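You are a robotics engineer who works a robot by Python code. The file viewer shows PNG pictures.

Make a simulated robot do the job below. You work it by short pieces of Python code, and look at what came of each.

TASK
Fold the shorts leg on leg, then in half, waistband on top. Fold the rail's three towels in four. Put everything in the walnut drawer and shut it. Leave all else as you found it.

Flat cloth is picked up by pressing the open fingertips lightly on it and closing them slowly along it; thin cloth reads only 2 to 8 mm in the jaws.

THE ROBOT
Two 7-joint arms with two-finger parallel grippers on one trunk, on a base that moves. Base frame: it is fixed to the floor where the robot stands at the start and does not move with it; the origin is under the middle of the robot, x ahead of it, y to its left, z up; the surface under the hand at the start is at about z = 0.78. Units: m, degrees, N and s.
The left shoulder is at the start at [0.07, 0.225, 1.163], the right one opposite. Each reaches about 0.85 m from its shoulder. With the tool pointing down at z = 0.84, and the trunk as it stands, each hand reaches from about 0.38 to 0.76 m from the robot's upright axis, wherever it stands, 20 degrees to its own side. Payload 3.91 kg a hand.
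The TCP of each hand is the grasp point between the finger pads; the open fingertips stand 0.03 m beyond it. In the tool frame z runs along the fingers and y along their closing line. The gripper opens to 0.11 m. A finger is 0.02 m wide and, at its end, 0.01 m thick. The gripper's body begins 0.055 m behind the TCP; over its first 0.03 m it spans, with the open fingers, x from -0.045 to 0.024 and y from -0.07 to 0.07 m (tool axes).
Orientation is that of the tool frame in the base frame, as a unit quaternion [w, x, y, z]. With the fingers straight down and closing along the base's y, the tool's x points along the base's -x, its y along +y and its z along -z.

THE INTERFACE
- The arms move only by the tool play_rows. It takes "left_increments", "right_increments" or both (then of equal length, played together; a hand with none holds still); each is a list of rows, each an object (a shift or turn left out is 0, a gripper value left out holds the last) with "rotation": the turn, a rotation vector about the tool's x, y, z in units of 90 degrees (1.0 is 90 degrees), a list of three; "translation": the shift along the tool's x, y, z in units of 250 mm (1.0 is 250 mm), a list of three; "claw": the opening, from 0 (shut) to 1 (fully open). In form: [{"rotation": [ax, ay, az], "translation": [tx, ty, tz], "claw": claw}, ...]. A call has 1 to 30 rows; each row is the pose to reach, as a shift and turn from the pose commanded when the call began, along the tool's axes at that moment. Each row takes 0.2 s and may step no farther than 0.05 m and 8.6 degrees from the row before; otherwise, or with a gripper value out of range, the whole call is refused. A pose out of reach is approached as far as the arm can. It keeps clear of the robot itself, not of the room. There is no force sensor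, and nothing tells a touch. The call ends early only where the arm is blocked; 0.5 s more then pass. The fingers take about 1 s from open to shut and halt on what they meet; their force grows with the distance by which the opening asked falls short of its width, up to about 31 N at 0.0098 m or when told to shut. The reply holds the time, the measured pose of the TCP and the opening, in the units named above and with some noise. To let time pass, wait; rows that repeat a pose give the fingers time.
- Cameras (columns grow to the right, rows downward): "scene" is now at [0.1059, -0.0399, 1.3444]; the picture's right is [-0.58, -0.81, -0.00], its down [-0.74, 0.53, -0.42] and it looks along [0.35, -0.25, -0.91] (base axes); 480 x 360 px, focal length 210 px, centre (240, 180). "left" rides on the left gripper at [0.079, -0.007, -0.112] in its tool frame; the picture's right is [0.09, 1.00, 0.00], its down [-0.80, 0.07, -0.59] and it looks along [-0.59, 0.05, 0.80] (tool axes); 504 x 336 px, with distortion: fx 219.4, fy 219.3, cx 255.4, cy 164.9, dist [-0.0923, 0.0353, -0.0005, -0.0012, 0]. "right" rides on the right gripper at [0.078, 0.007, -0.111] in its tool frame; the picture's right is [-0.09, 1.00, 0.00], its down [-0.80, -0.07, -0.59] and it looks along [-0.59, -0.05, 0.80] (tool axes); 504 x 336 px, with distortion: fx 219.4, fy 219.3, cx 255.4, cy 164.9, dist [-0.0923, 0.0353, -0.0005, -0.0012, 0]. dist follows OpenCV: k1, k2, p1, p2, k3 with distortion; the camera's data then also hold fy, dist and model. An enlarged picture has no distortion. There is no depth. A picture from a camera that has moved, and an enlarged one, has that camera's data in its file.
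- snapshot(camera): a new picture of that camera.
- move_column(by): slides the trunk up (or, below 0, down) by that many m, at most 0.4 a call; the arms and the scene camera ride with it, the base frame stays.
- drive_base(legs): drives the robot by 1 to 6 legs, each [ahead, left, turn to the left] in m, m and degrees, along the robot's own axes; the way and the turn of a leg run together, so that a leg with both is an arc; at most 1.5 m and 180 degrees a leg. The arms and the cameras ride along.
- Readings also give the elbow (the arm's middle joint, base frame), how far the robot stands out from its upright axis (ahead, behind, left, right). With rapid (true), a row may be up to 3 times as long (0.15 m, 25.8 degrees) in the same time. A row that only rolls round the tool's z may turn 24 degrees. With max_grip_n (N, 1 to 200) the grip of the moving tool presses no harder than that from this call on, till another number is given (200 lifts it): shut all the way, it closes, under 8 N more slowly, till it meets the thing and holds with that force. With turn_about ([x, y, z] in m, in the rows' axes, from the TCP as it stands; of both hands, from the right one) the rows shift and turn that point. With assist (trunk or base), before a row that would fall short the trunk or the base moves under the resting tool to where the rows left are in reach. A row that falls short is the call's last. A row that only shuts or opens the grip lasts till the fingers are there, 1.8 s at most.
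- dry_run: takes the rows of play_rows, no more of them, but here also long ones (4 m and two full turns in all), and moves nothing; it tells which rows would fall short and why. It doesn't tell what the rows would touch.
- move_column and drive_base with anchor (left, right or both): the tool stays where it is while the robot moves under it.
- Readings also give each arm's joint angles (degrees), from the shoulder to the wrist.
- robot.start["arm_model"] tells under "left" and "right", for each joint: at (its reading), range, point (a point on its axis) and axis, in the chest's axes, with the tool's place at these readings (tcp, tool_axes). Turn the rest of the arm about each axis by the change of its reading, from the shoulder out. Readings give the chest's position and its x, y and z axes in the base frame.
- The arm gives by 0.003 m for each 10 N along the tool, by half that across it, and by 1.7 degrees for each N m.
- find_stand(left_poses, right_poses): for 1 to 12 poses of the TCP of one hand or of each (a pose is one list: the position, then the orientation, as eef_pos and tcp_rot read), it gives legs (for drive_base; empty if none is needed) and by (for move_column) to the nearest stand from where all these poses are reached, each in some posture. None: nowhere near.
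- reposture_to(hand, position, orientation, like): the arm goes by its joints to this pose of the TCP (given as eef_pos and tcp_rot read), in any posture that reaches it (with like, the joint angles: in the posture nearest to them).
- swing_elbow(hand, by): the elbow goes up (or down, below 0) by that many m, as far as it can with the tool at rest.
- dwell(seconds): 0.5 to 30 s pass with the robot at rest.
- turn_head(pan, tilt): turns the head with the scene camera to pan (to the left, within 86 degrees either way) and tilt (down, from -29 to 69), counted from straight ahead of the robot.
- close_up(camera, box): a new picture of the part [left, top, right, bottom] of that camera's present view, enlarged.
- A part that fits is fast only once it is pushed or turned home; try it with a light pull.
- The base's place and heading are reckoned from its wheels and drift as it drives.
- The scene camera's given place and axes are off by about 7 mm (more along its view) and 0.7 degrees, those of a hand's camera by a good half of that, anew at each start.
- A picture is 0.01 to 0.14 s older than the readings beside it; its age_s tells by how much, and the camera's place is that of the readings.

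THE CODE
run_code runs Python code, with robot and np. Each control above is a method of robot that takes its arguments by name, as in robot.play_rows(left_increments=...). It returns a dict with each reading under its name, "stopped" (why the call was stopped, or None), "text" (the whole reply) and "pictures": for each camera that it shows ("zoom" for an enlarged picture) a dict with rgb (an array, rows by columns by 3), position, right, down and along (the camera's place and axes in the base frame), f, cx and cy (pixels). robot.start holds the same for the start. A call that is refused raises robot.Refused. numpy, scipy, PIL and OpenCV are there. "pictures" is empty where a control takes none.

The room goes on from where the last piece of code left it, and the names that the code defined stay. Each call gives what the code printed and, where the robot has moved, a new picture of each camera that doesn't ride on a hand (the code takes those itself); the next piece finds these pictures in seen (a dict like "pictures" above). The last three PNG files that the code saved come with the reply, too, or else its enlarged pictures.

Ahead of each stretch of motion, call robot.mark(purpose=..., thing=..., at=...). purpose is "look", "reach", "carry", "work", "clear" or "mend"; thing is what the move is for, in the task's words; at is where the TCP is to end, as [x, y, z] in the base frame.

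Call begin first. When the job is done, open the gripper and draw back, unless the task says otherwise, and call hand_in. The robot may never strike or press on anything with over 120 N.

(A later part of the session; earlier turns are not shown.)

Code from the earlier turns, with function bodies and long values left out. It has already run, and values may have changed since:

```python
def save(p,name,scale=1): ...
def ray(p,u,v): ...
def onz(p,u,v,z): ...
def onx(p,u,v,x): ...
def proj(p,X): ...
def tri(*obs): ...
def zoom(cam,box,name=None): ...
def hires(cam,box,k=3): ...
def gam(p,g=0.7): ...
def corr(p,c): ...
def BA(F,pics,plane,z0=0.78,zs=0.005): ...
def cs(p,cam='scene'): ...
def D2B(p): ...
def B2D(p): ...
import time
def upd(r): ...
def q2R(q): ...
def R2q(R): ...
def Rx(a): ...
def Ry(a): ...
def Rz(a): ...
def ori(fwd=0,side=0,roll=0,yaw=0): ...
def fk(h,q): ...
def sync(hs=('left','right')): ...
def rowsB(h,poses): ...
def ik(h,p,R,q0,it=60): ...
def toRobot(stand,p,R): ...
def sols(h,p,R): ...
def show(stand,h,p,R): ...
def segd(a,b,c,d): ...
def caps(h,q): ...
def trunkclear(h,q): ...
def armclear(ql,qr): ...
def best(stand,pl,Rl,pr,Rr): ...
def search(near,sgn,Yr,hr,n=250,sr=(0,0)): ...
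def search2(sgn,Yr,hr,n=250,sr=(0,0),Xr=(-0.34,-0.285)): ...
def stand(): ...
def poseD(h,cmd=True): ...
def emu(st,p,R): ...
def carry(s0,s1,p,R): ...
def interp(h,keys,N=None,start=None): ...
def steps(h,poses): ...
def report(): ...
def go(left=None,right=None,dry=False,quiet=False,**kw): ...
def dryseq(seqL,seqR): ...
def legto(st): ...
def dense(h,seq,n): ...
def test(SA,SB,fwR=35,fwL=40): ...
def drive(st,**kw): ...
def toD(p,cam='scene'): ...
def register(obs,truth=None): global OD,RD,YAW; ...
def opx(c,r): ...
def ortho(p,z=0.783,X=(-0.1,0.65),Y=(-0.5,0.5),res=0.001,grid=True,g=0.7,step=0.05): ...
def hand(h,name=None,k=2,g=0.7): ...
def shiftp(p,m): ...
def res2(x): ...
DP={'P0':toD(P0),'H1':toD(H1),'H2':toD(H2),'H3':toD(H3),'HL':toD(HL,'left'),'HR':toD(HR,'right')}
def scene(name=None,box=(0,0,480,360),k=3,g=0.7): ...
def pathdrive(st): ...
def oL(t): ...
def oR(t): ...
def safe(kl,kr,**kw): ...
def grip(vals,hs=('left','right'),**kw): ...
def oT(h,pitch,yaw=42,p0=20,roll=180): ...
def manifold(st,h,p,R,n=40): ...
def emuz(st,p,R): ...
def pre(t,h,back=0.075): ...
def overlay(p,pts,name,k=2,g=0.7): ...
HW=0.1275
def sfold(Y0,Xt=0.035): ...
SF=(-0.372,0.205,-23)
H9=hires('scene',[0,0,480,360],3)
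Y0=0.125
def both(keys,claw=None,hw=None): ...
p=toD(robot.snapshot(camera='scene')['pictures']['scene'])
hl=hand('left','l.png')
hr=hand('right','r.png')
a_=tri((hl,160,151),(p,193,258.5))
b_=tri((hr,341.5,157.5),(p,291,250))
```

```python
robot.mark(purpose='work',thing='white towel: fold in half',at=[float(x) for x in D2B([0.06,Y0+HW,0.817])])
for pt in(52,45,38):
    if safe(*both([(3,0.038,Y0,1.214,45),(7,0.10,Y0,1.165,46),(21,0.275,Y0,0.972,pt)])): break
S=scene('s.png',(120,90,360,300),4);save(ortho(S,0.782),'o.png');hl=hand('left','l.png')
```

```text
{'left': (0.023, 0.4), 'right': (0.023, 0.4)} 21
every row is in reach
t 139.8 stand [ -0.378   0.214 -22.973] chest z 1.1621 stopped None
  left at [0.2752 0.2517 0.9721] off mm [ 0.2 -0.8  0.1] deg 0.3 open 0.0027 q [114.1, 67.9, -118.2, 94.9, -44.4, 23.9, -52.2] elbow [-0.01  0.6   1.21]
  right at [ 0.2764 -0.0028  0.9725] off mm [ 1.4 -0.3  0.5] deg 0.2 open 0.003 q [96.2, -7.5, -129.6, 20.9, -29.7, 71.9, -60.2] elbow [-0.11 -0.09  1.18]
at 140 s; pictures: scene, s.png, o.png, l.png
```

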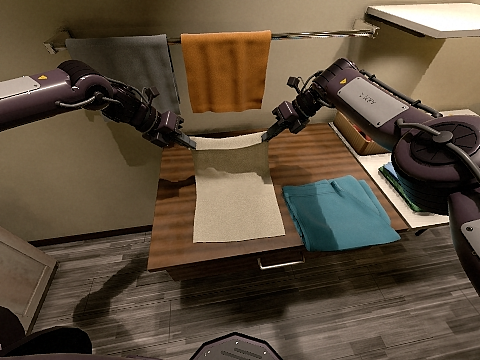

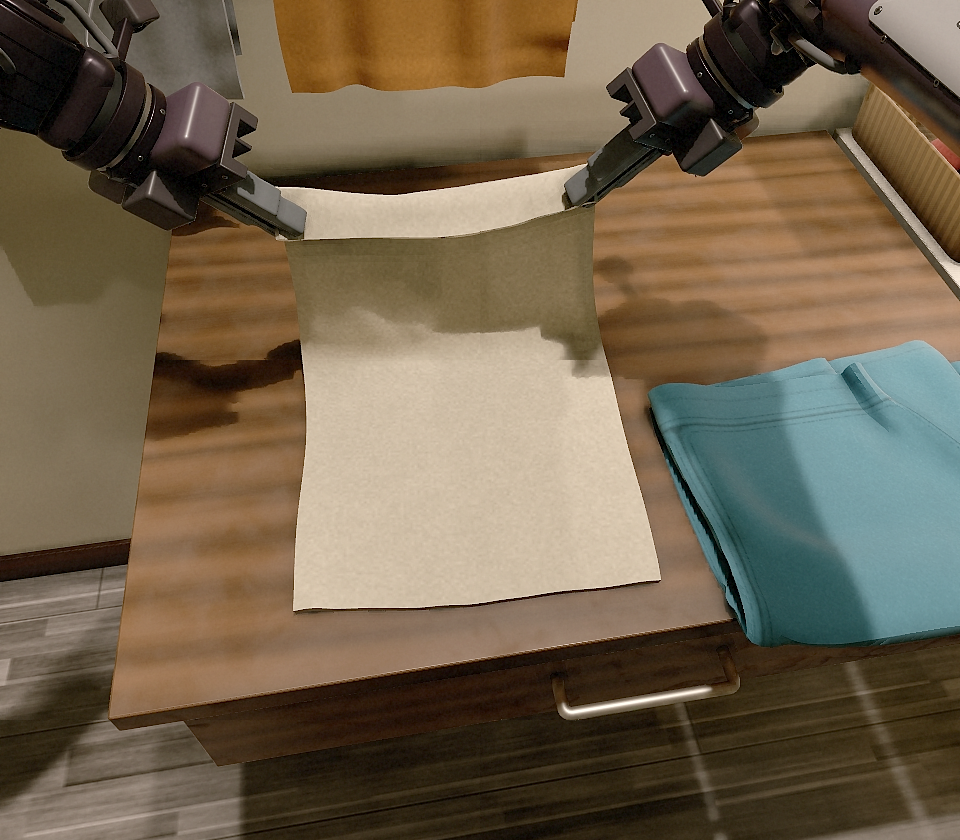

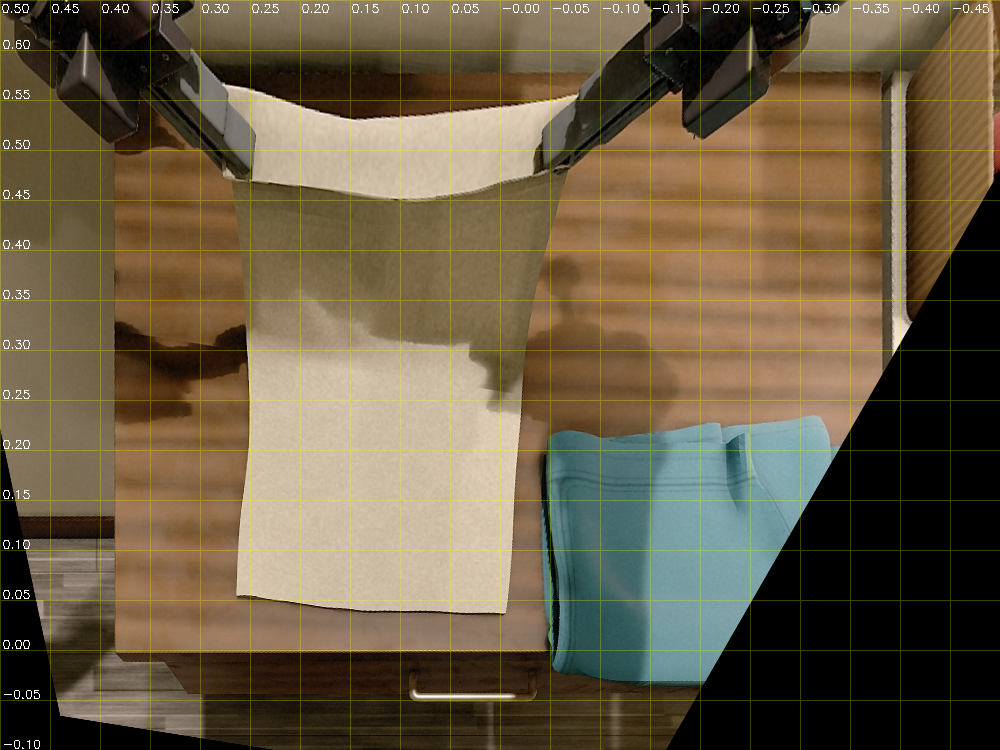

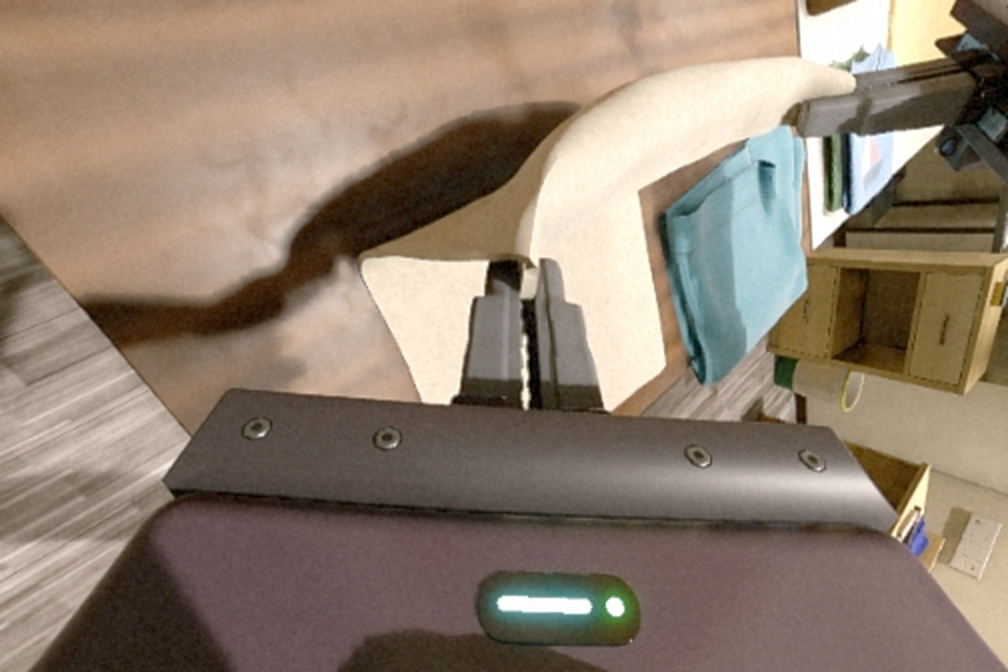

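```python
kl=[(7,[0.19,0.253,0.925],oT('left',58),None),(13,[0.108,0.255,0.862],oT('left',63),None),(19,[0.068,0.256,0.818],oT('left',65),None)]
kr=[(7,[0.183,-0.002,0.925],oT('right',58),None),(13,[0.094,0.0,0.862],oT('right',63),None),(19,[0.051,0.001,0.818],oT('right',65),None)]
safe(kl,kr)
S=scene('s.png',(140,130,340,290),5);save(ortho(S,0.786,X=(-0.05,0.35),Y=(-0.1,0.4),res=0.0005),'o.png');hl=hand('left','l.png')
```

```text
{'left': (0.019, 0.9), 'right': (0.02, 0.9)} 19
every row is in reach
t 145.2 stand [ -0.378   0.214 -22.973] chest z 1.1621 stopped None
  left at [0.068  0.2558 0.8184] off mm [ 0.  -0.2  0.4] deg 0.3 open 0.0027 q [94.7, 83.1, -124.5, 123.0, -31.6, 6.5, -50.4] elbow [-0.06  0.64  1.15]
  right at [0.0519 0.0013 0.8177] off mm [ 0.9  0.3 -0.3] deg 0.2 open 0.003 q [91.4, 30.2, -116.8, 86.1, -40.1, 34.7, -65.3] elbow [-0.2  -0.25  1.16]
at 145 s; pictures: scene, s.png, o.png, l.png
```

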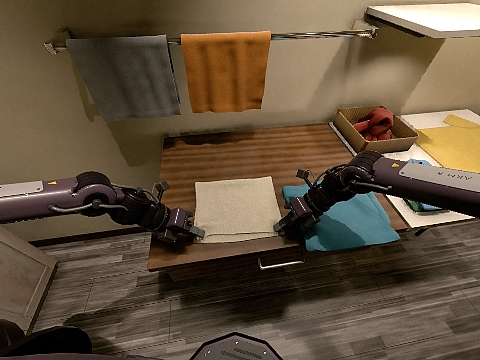

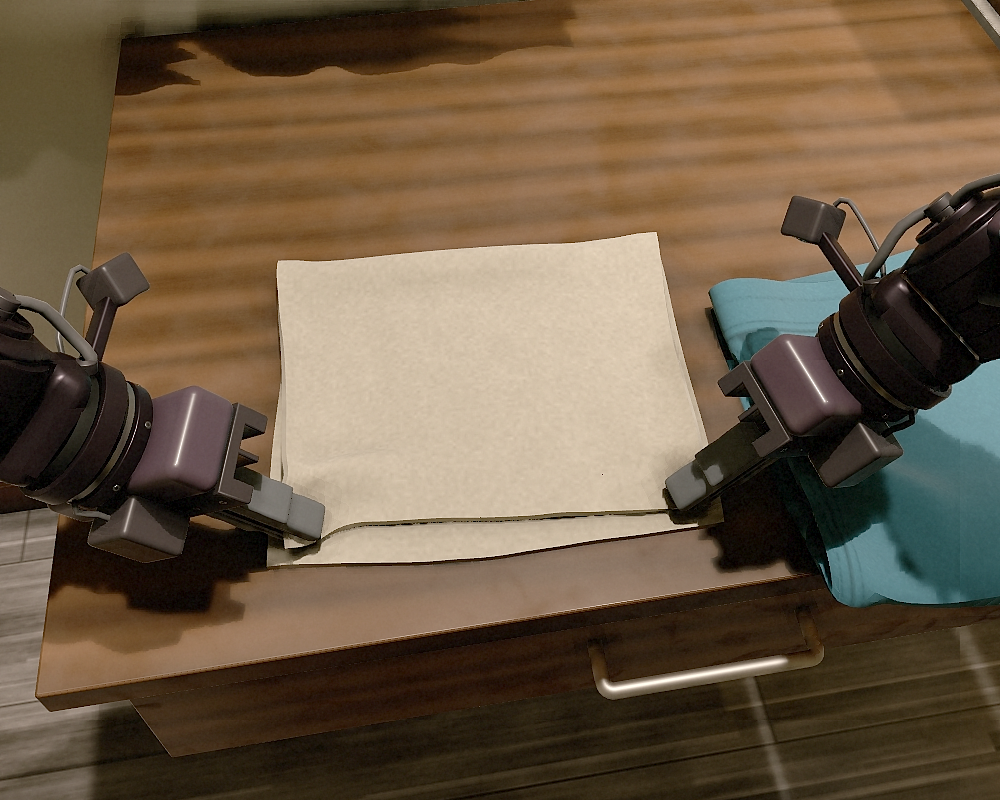

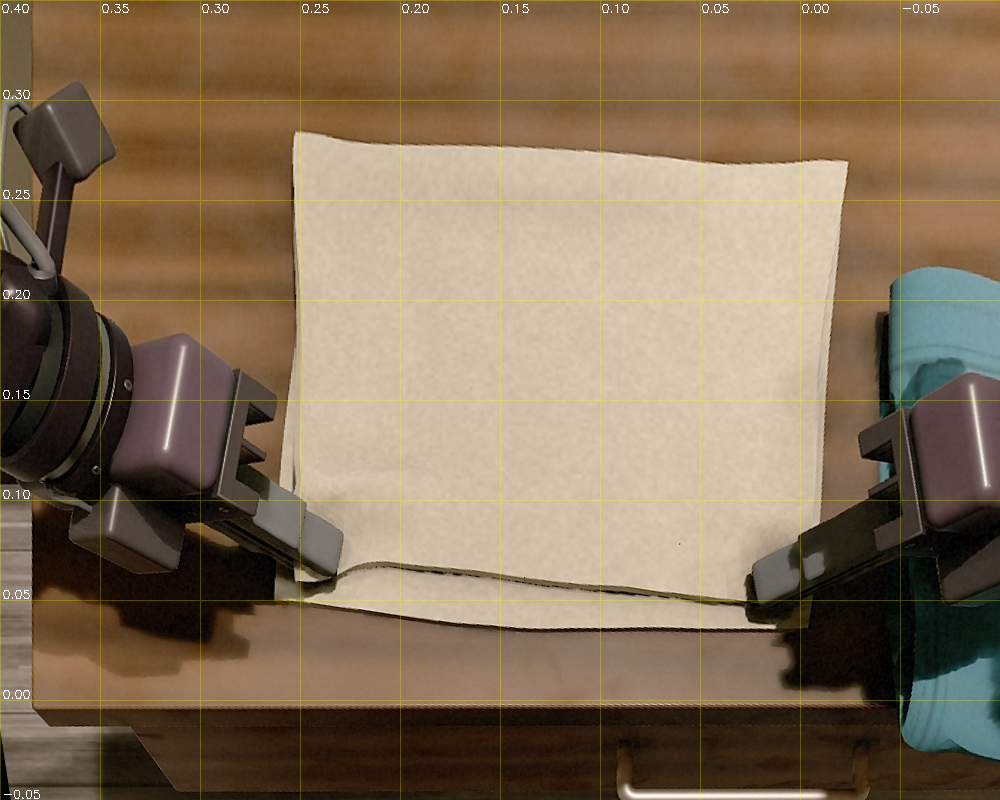

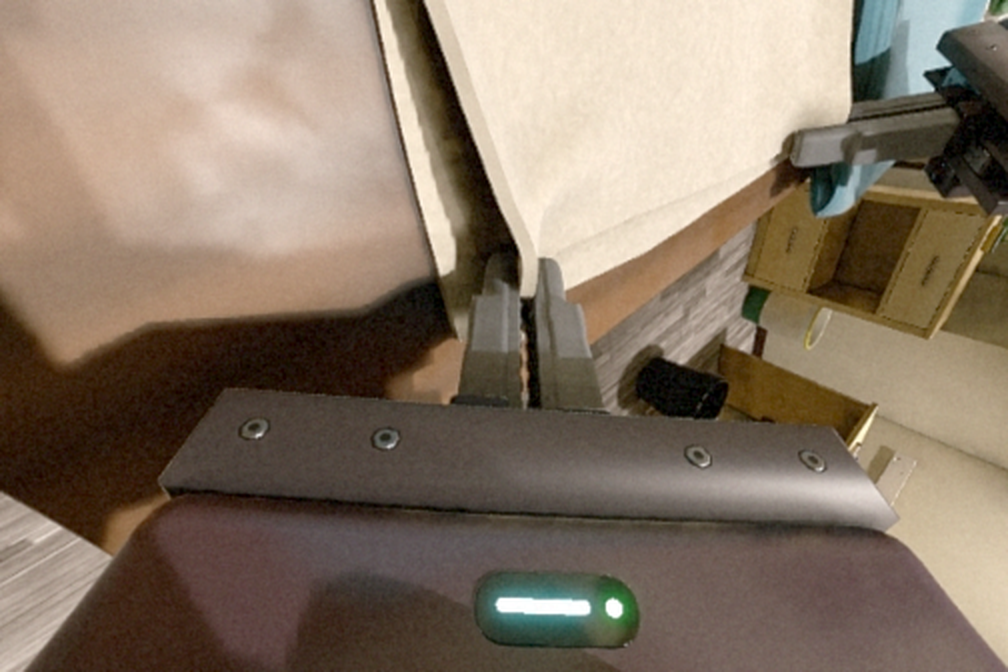

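```python
robot.mark(purpose='clear',thing='white towel',at=[float(x) for x in D2B([0.06,0.295,0.86])])
kl=[(2,[0.06,0.257,0.818],None,0.0),(4,[0.06,0.262,0.826],None,0.28),(8,[0.062,0.295,0.865],None,0.45)]
kr=[(2,[0.043,0.0,0.818],None,0.0),(4,[0.043,-0.005,0.826],None,0.28),(8,[0.045,-0.038,0.865],None,0.45)]
safe(kl,kr)
S=scene('s.png',(140,130,340,290),5);save(ortho(S,0.785,X=(-0.05,0.35),Y=(-0.1,0.4),res=0.0005),'o.png')
```

```text
{'left': (0.016, 0.0), 'right': (0.016, 0.0)} 8
every row is in reach
t 147.2 stand [ -0.378   0.214 -22.973] chest z 1.1621 stopped None
  left at [0.0624 0.295  0.8652] off mm [0.4 0.  0.2] deg 0.1 open 0.0493 q [99.1, 95.8, -117.8, 128.0, -44.8, 12.0, -53.0] elbow [-0.12  0.67  1.15]
  right at [ 0.0467 -0.0385  0.8655] off mm [ 1.7 -0.5  0.5] deg 0.1 open 0.0495 q [97.8, 35.8, -116.8, 88.6, -44.8, 39.8, -67.3] elbow [-0.23 -0.27  1.19]
at 147 s; pictures: scene, s.png, o.png
```

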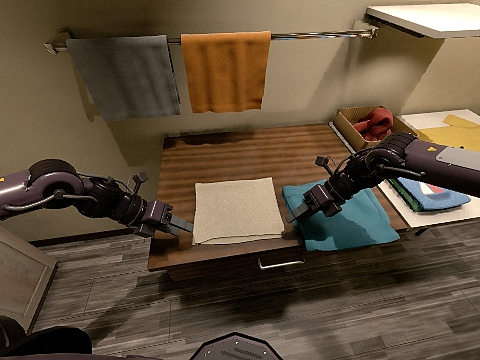

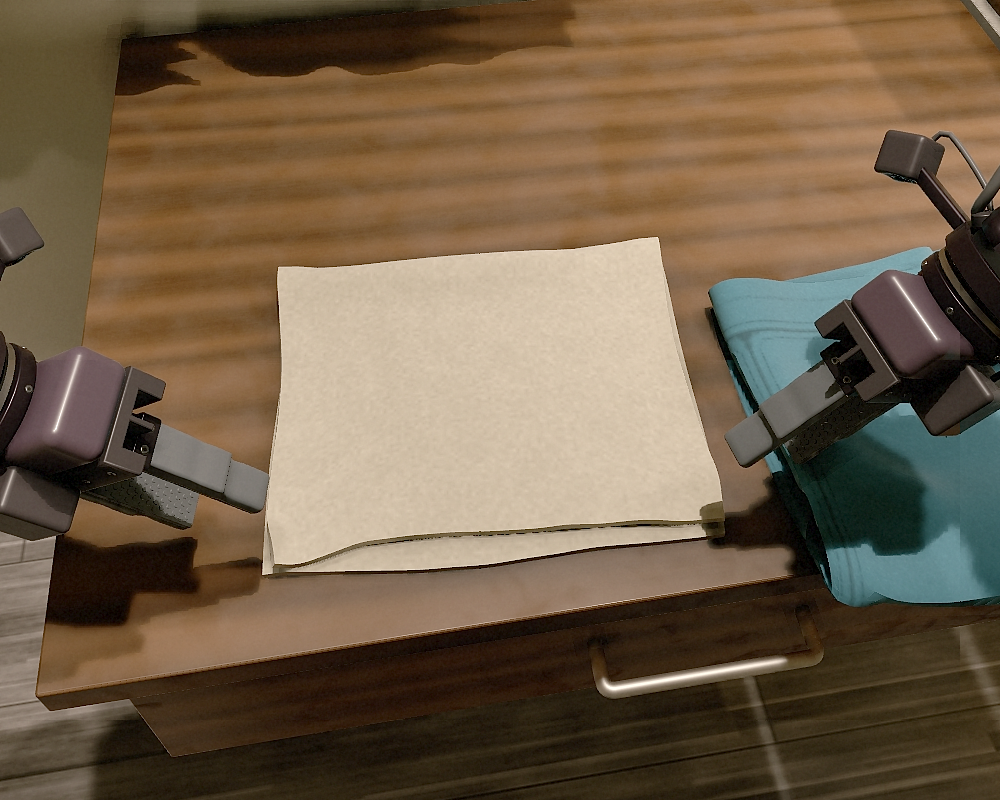

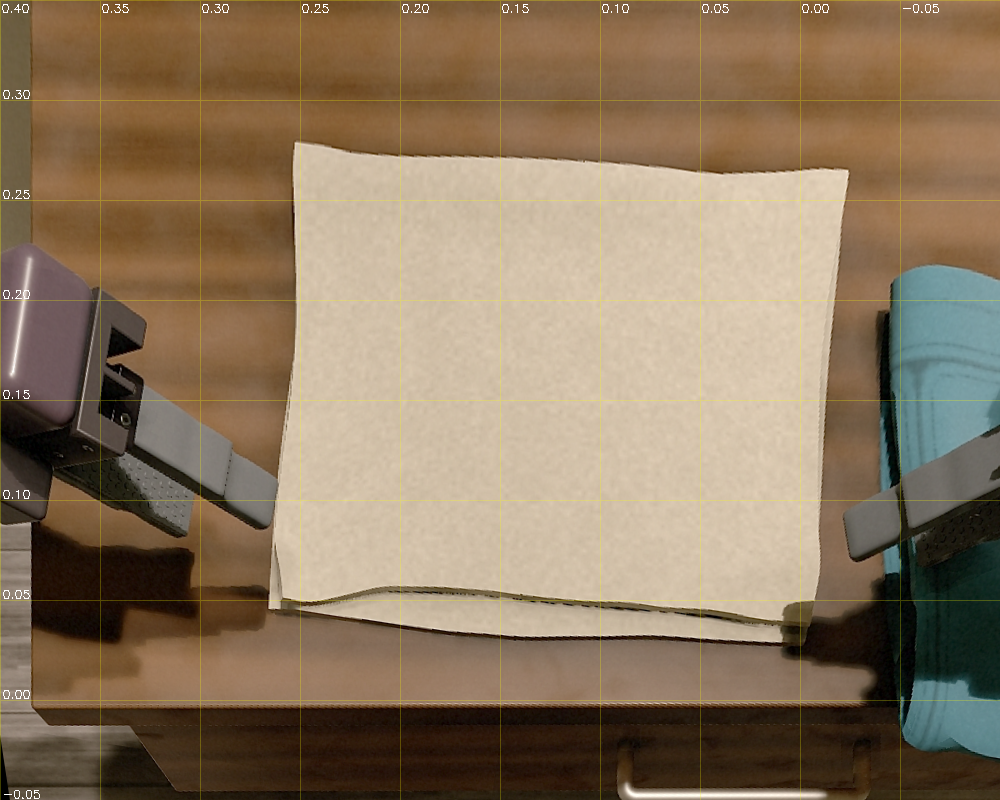

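```python
def oA(sd=0): return ori(fwd=45,roll=180,side=sd)
def oB(sd=0): return ori(fwd=15,roll=180,side=sd)
A=np.array([0.061,0.263-0.019,0.8085]);B=np.array([0.25,0.252-0.019,0.812])
robot.mark(purpose='reach',thing='white towel (left side edge)',at=[float(x) for x in D2B(B)])
kl=[(10,B+[-0.005,0.01,0.05],oB(-8),0.455),(15,B+[0,0,0.02],oB(-4),None),(19,B,oB(-4),None)]
kr=[(7,[0.05,0.09,0.875],ori(fwd=25,roll=180,side=20),0.455),(15,A+[0,0,0.022],oA(-4),None),(19,A,oA(-4),None)]
safe(kl,kr)
hl=hand('left','l.png');hr=hand('right','r.png')
```

```text
{'left': (0.026, 3.7), 'right': (0.026, 4.9)} 19
every row is in reach
t 151.4 stand [ -0.378   0.214 -22.973] chest z 1.1619 stopped None
  left at [0.2503 0.2327 0.8152] off mm [ 0.3 -0.3  3.2] deg 0.4 open 0.0493 q [96.5, 44.9, -116.6, 90.0, -58.3, -8.1, -21.9] elbow [0.06 0.49 1.18]
  right at [0.0618 0.2441 0.8111] off mm [0.8 0.1 2.6] deg 0.5 open 0.0493 q [78.2, -18.0, -108.9, 87.1, -69.9, -56.1, -11.7] elbow [-0.1  -0.03  1.1 ]
at 151 s; pictures: scene, l.png, r.png
```

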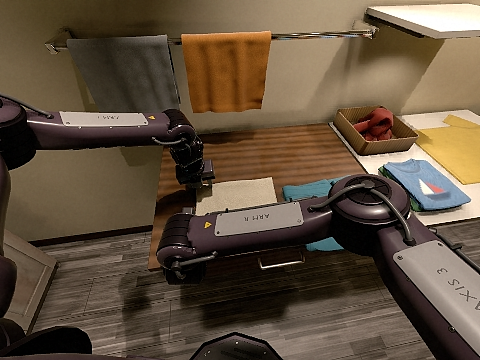

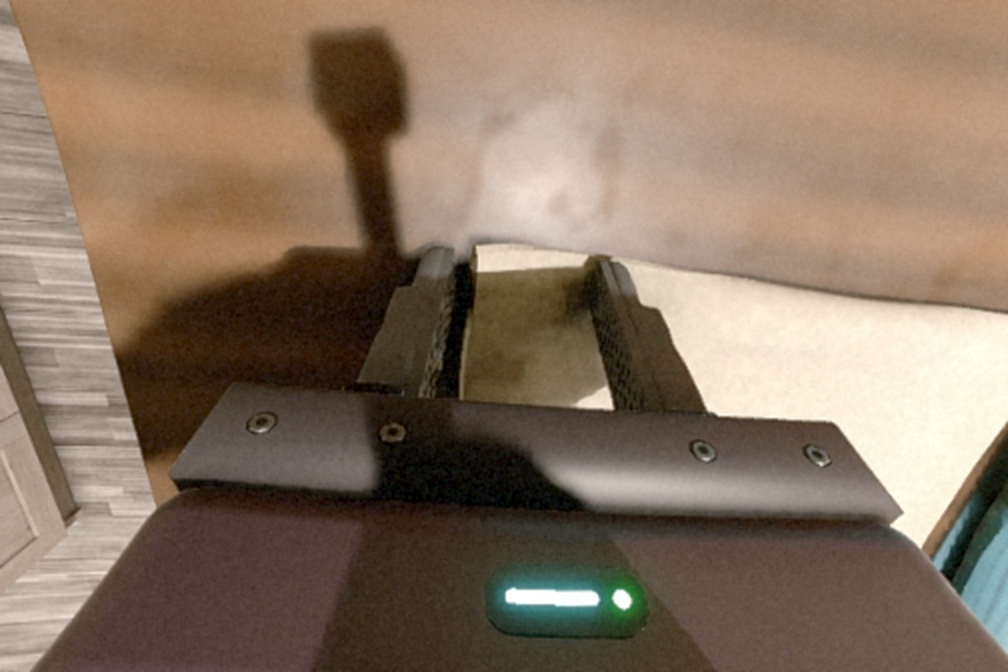

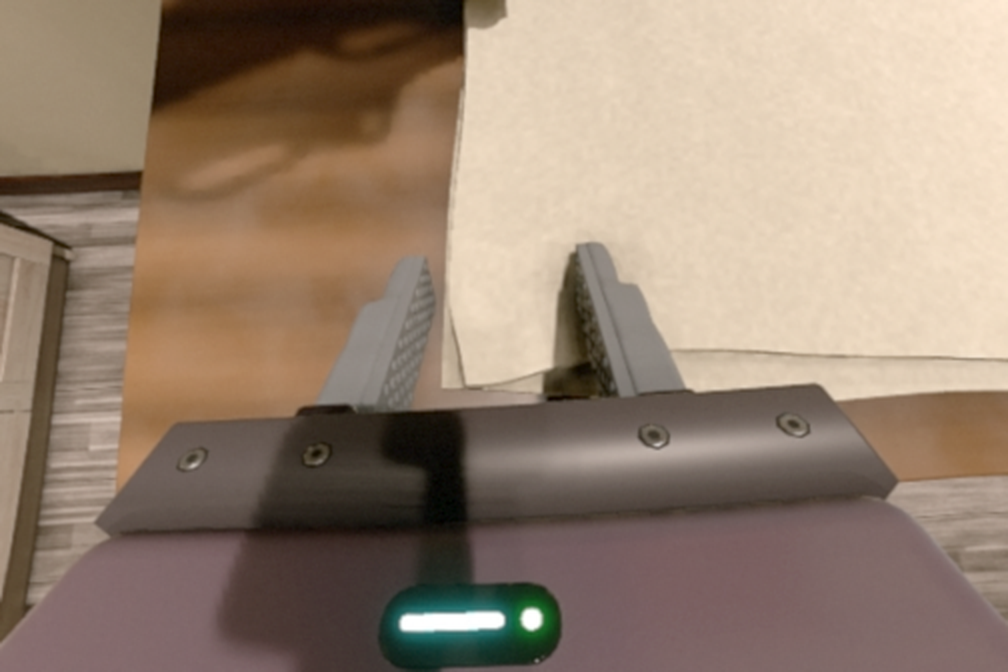

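```python
go([(4,B+[0,-0.016,0],None,0.0),(5,None,None,0)],[(4,A+[0,-0.016,0],None,0.0),(5,None,None,0)])
hl=hand('left','l.png');hr=hand('right','r.png')
```

```text
t 153.8 stand [ -0.378   0.214 -22.973] chest z 1.1617 stopped None
  left at [0.2503 0.2155 0.8164] off mm [ 0.3 -1.5  4.4] deg 0.6 open 0.01 q [95.9, 42.4, -115.7, 88.3, -58.8, -7.6, -21.0] elbow [0.06 0.48 1.18]
  right at [0.0631 0.2272 0.812 ] off mm [ 2.1 -0.8  3.5] deg 0.6 open 0.0075 q [77.7, -14.3, -108.1, 89.7, -69.0, -57.6, -13.9] elbow [-0.11 -0.04  1.09]
at 154 s; pictures: scene, l.png, r.png
```

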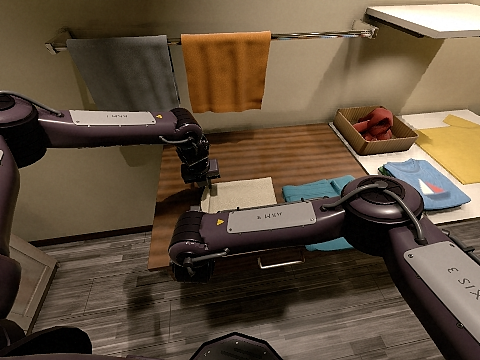

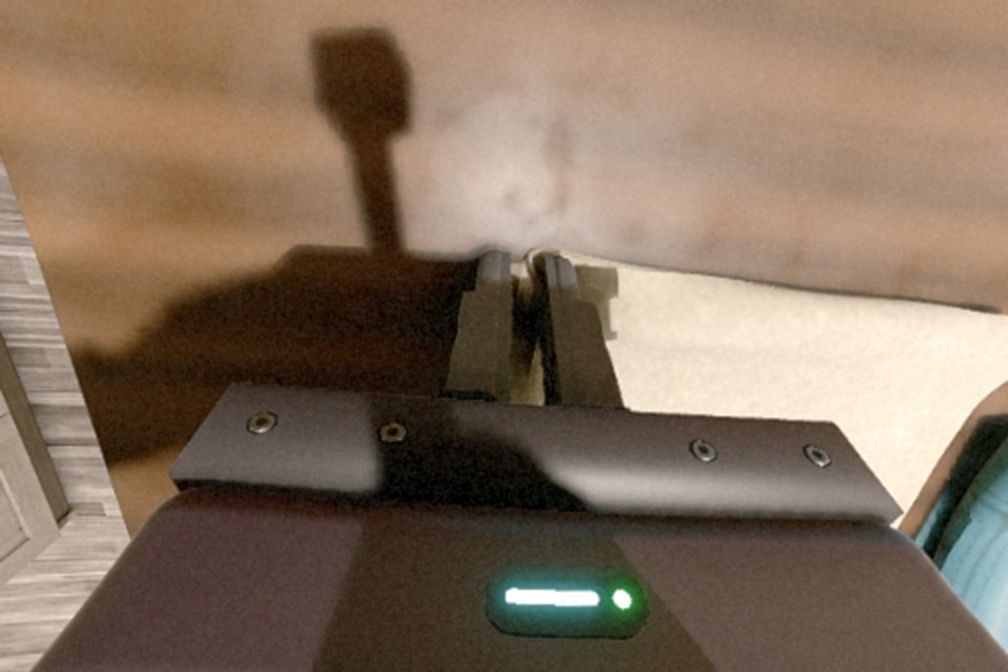

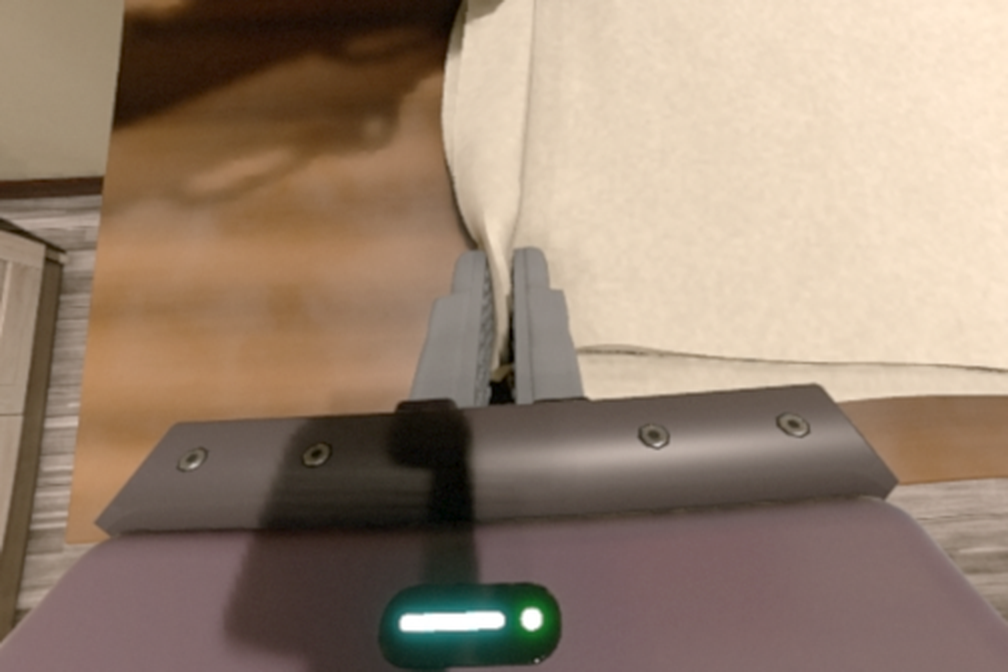

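```python
robot.mark(purpose='work',thing='white towel: fold across',at=[float(x) for x in D2B([0.25,0.035,0.822])])
safe([(4,[0.25,0.19,0.85],oB(-2),None),(10,[0.247,0.125,0.895],oB(0),None)],[(4,[0.061,0.202,0.847],oA(-2),None),(10,[0.059,0.138,0.892],oA(0),None)])
hl=hand('left','l.png');hr=hand('right','r.png');S=scene('s.png',(140,130,340,290),5)
```

```text
{'left': (0.016, 0.5), 'right': (0.016, 0.5)} 10
every row is in reach
t 156.4 stand [ -0.378   0.214 -22.973] chest z 1.1612 stopped None
  left at [0.2472 0.1244 0.8951] off mm [ 0.2 -0.6  0.1] deg 0.2 open 0.0092 q [102.3, 24.7, -111.4, 78.2, -72.7, -0.6, -13.6] elbow [0.07 0.39 1.21]
  right at [0.0606 0.1374 0.8921] off mm [ 1.6 -0.6  0.1] deg 0.2 open 0.007 q [86.5, 6.7, -98.8, 111.3, -73.3, -51.1, -13.4] elbow [-0.13 -0.15  1.14]
at 157 s; pictures: scene, l.png, r.png, s.png
```

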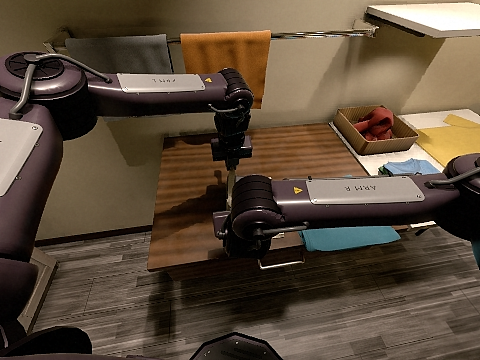

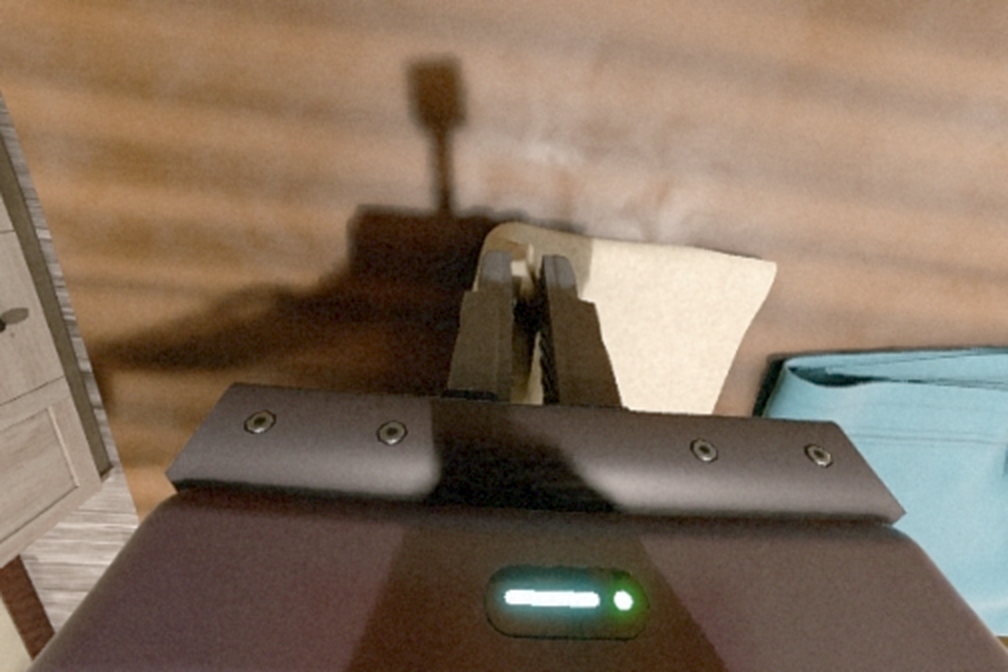

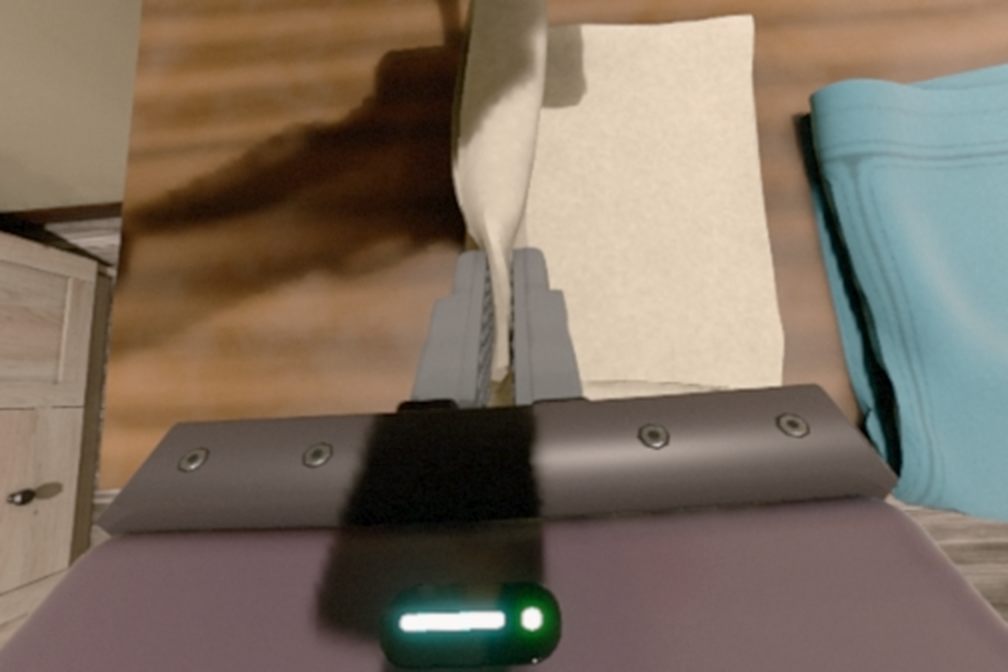

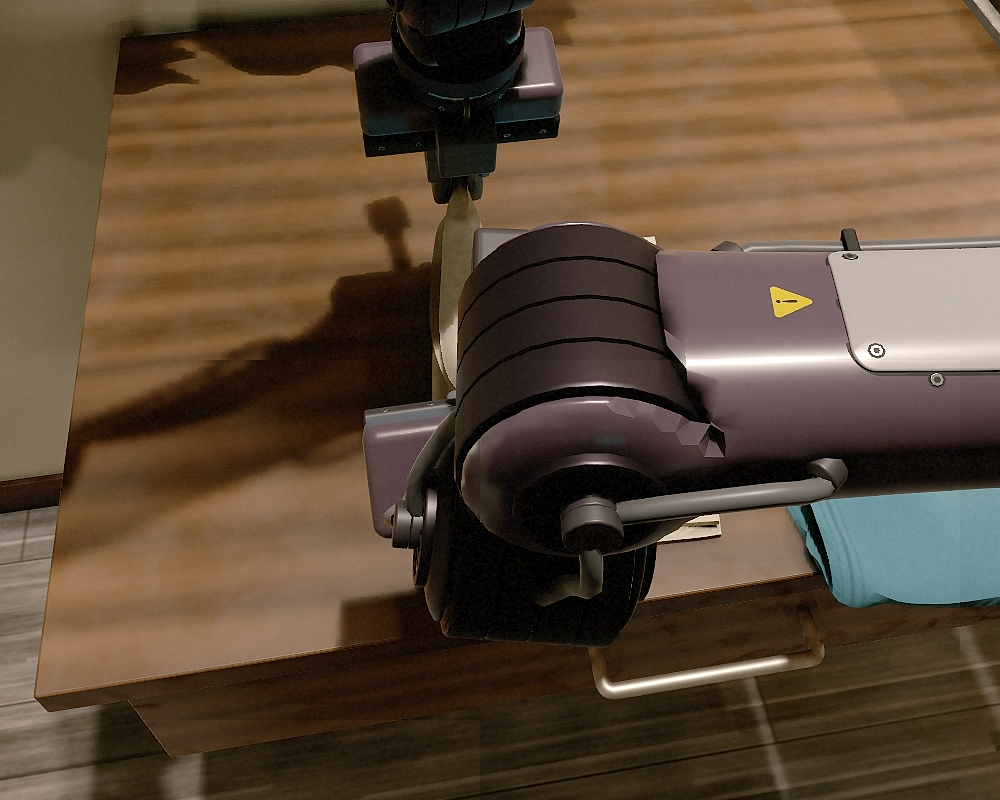

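```python
e1=onz(hr,376,7.5,0.788);e2=onz(hr,391.5,192,0.785);e3=onz(hl,388,131,0.788);print(e1,e2,e3)
yB=e3[1]+0.047;yA=e2[1]+0.046
kl=[(5,[0.243,yB+0.032,0.868],oB(3),None),(10,[0.24,yB,0.826],oB(4),0.0),(12,[0.24,yB-0.008,0.826],oB(0),0.4)]
kr=[(5,[0.053,yA+0.032,0.865],oA(3),None),(10,[0.048,yA,0.823],oA(4),0.0),(12,[0.048,yA-0.008,0.823],oA(0),0.4)]
safe(kl,kr)
hl=hand('left','l.png');hr=hand('right','r.png');S=scene('s.png',(160,130,340,290),5)
```

```text
[ 0.2637 -0.0243  0.788 ] [ 0.0358 -0.0059  0.785 ] [ 0.2562 -0.0216  0.788 ]
{'left': (0.017, 2.0), 'right': (0.017, 2.0)} 12
every row is in reach
t 160.2 stand [ -0.378   0.214 -22.973] chest z 1.1622 stopped None
  left at [0.24   0.0169 0.8258] off mm [-0.  -0.4 -0.2] deg 0.0 open 0.0437 q [93.1, 1.2, -117.3, 51.8, -66.1, 4.2, -13.0] elbow [0.05 0.27 1.17]
  right at [0.0488 0.032  0.8228] off mm [ 0.8 -0.1 -0.2] deg 0.5 open 0.044 q [87.4, 28.6, -117.3, 117.5, -33.6, -52.4, -45.2] elbow [-0.2  -0.25  1.14]
at 160 s; pictures: scene, l.png, r.png, s.png
```

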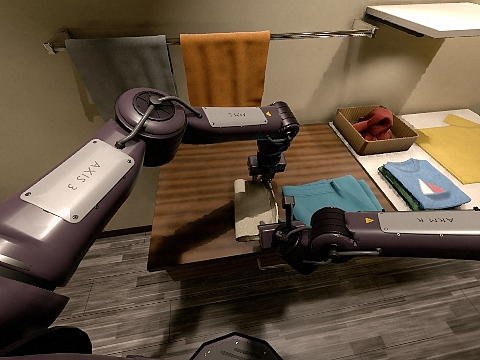

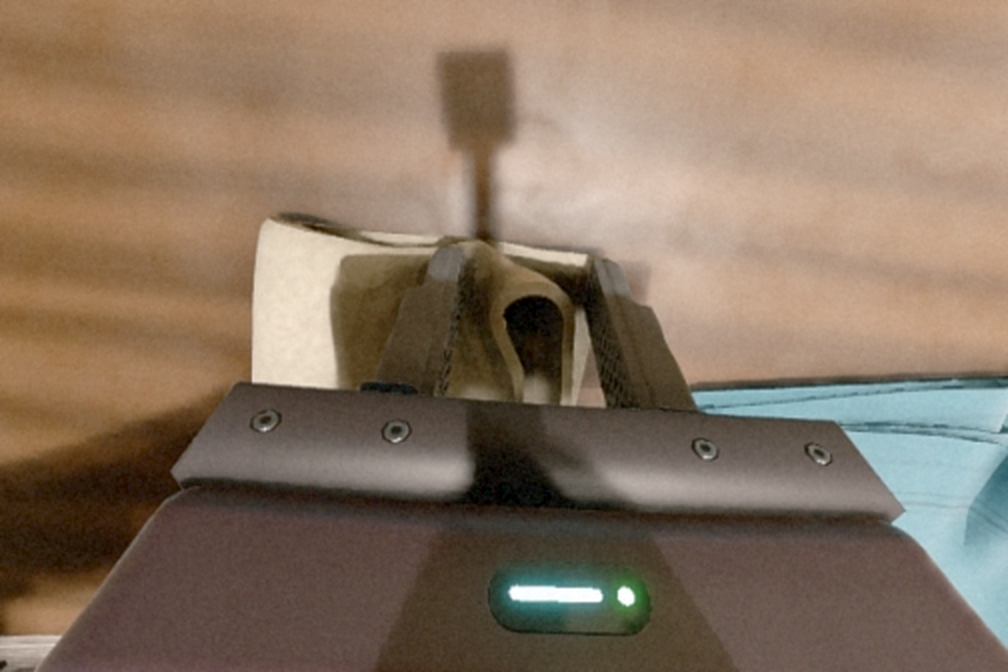

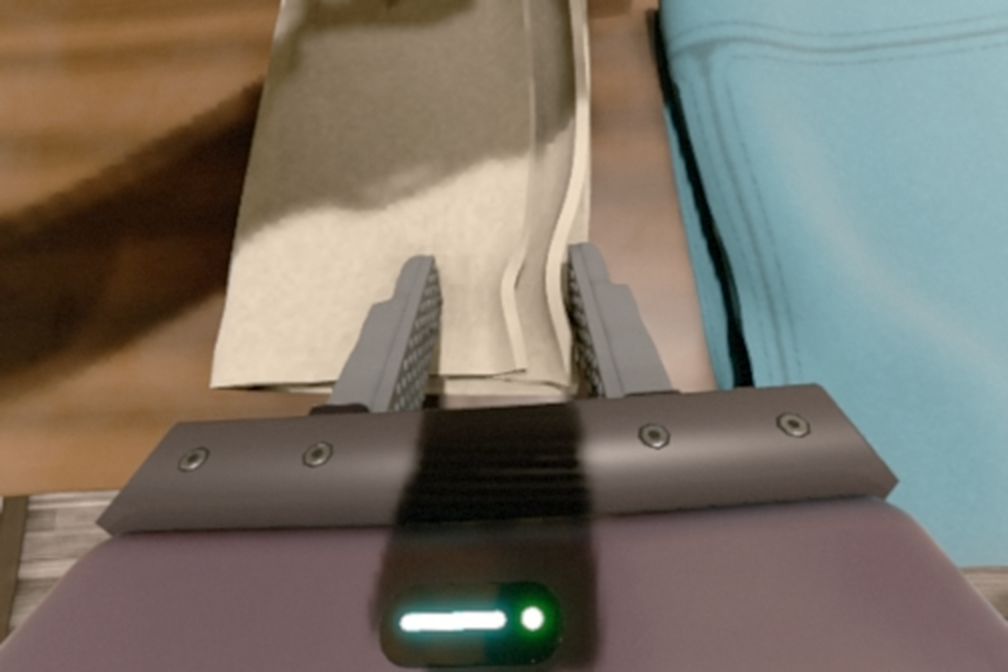

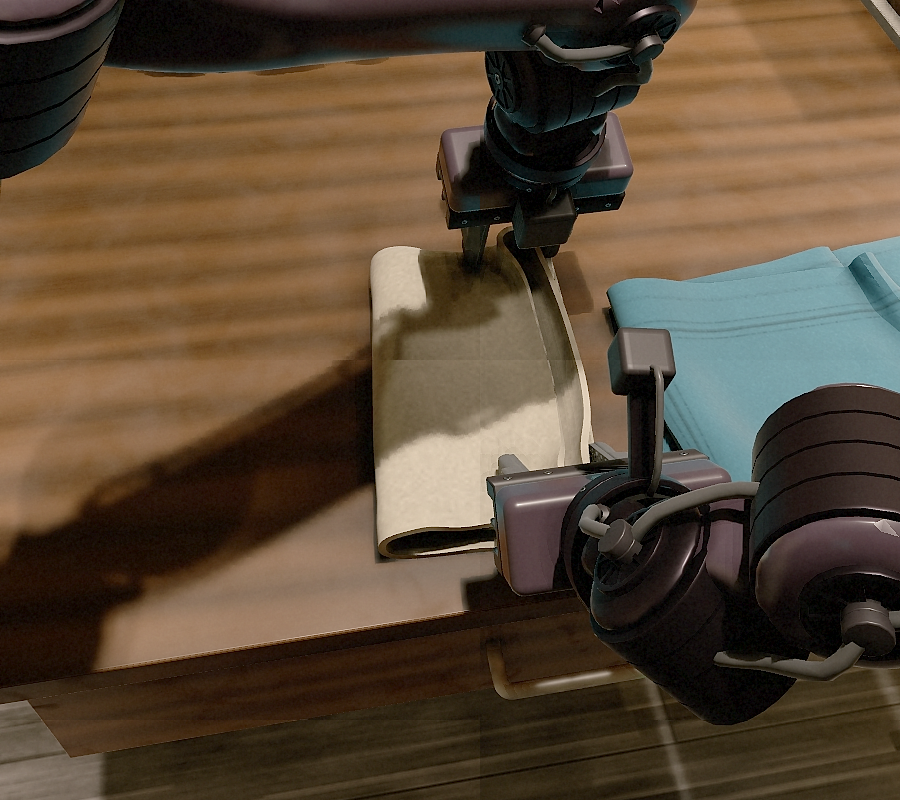

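```python
robot.mark(purpose='clear',thing='white towel',at=[float(x) for x in D2B([0.25,0.02,0.93])])
kl=[(3,[0.24,yB-0.026,0.836],None,0.62),(6,[0.24,yB-0.03,0.865],None,0.62),(11,[0.26,0.04,0.94],ori(fwd=30,roll=180,side=-10),0.5)]
kr=[(3,[0.048,yA-0.026,0.834],None,0.62),(6,[0.046,yA-0.032,0.865],None,0.62),(11,[0.07,-0.10,0.94],ori(fwd=50,roll=180,side=5),0.5)]
safe(kl,kr)
hl=hand('left','l.png');hr=hand('right','r.png');S=scene('s.png',(160,130,340,290),5)
```

```text
{'left': (0.023, 3.6), 'right': (0.035, 1.4)} 11
every row is in reach
t 163.6 stand [ -0.378   0.214 -22.973] chest z 1.1615 stopped None
  left at [0.2606 0.0396 0.9396] off mm [ 0.6 -0.4 -0.4] deg 0.2 open 0.0553 q [106.5, 18.0, -113.1, 79.6, -63.1, -10.7, -2.7] elbow [0.06 0.35 1.24]
  right at [ 0.071  -0.1001  0.9391] off mm [ 1.  -0.1 -0.9] deg 0.2 open 0.0605 q [101.9, 57.9, -113.9, 123.9, -30.3, -29.6, -59.4] elbow [-0.34 -0.31  1.19]
at 164 s; pictures: scene, l.png, r.png, s.png
```

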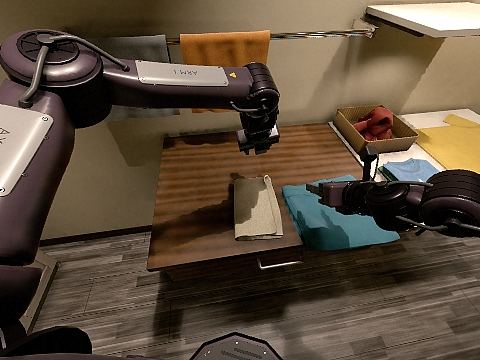

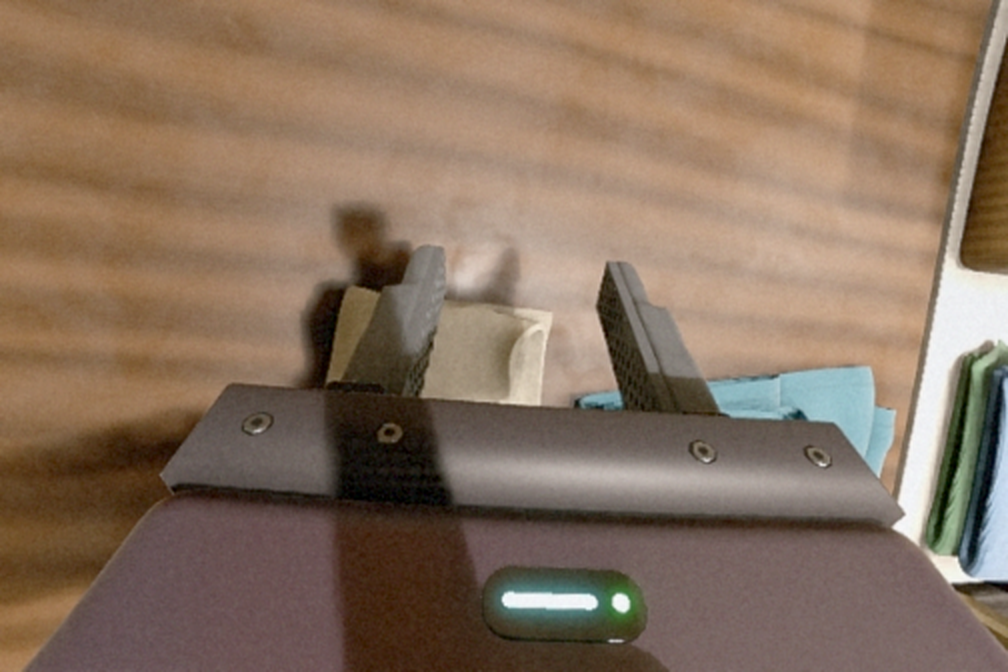

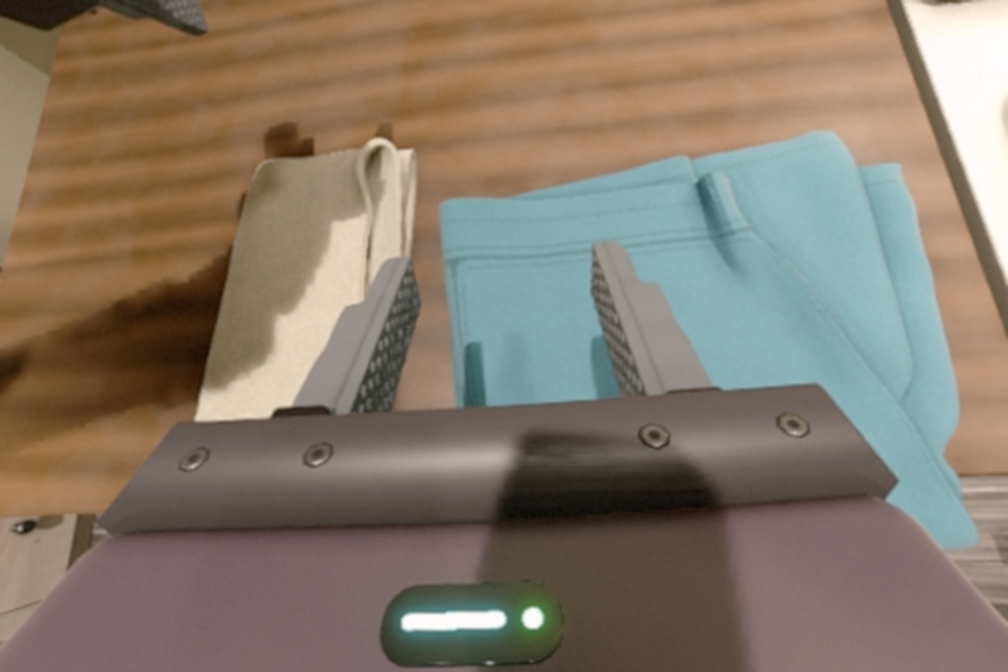

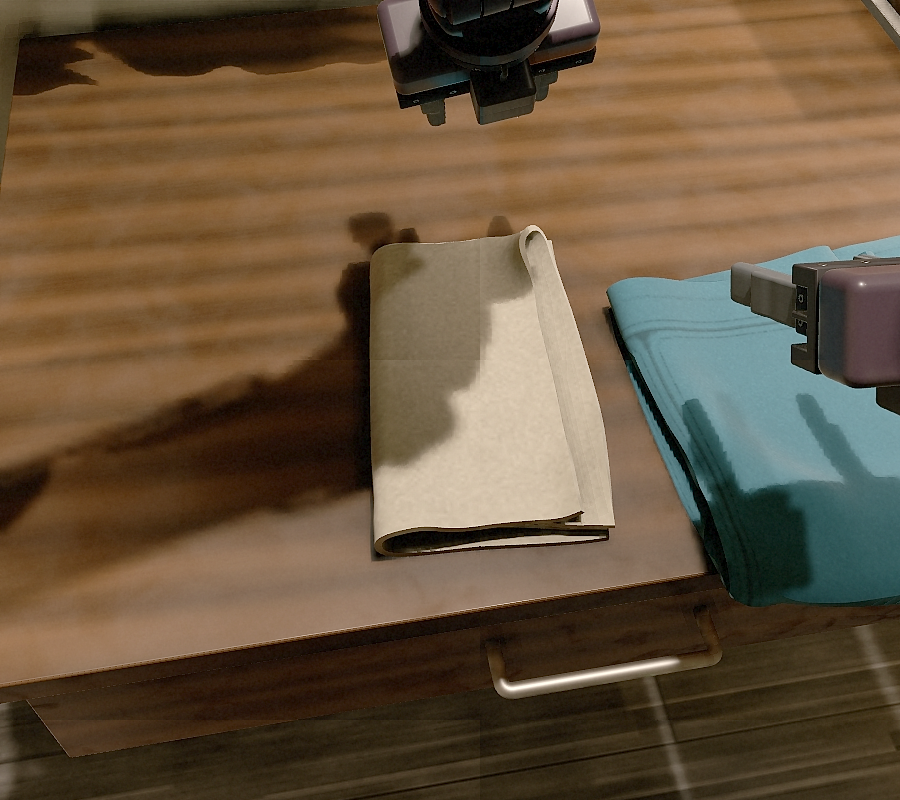

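```python
print(tri((hr,190,70),(S,533,228)),tri((hr,181,88),(S,524,262)))
robot.mark(purpose='work',thing='white towel: smooth the corner',at=[float(x) for x in D2B([0.235,0.015,0.832])])
kl=[(7,[0.238,0.062,0.84],oB(6),0.45),(9,[0.236,0.052,0.832],oB(6),None),(14,[0.235,0.012,0.831],oB(4),None),(16,[0.235,0.008,0.85],oB(0),None),(21,[0.26,0.05,0.93],ori(fwd=30,roll=180,side=-10),None)]
safe(kl,None)
hr=hand('right','r.png');S=scene('s.png',(160,130,340,290),5)
```

```text
(array([0.2491, 0.0001, 0.8153]), [0.0005, 0.0005]) (array([0.2216, 0.0133, 0.8137]), [0.0014, 0.0014])
{'left': (0.024, 3.6)} 21
every row is in reach
t 168.2 stand [ -0.378   0.214 -22.973] chest z 1.1614 stopped None
  left at [0.2606 0.0497 0.9297] off mm [ 0.6 -0.3 -0.3] deg 0.2 open 0.0493 q [105.8, 19.6, -113.6, 81.2, -62.4, -11.8, -2.8] elbow [0.07 0.36 1.23]
  right at [ 0.0707 -0.0999  0.9396] off mm [ 0.7  0.1 -0.4] deg 0.2 open 0.0555 q [102.0, 58.1, -113.9, 123.9, -30.3, -29.4, -59.5] elbow [-0.34 -0.31  1.19]
at 168 s; pictures: scene, r.png, s.png
```

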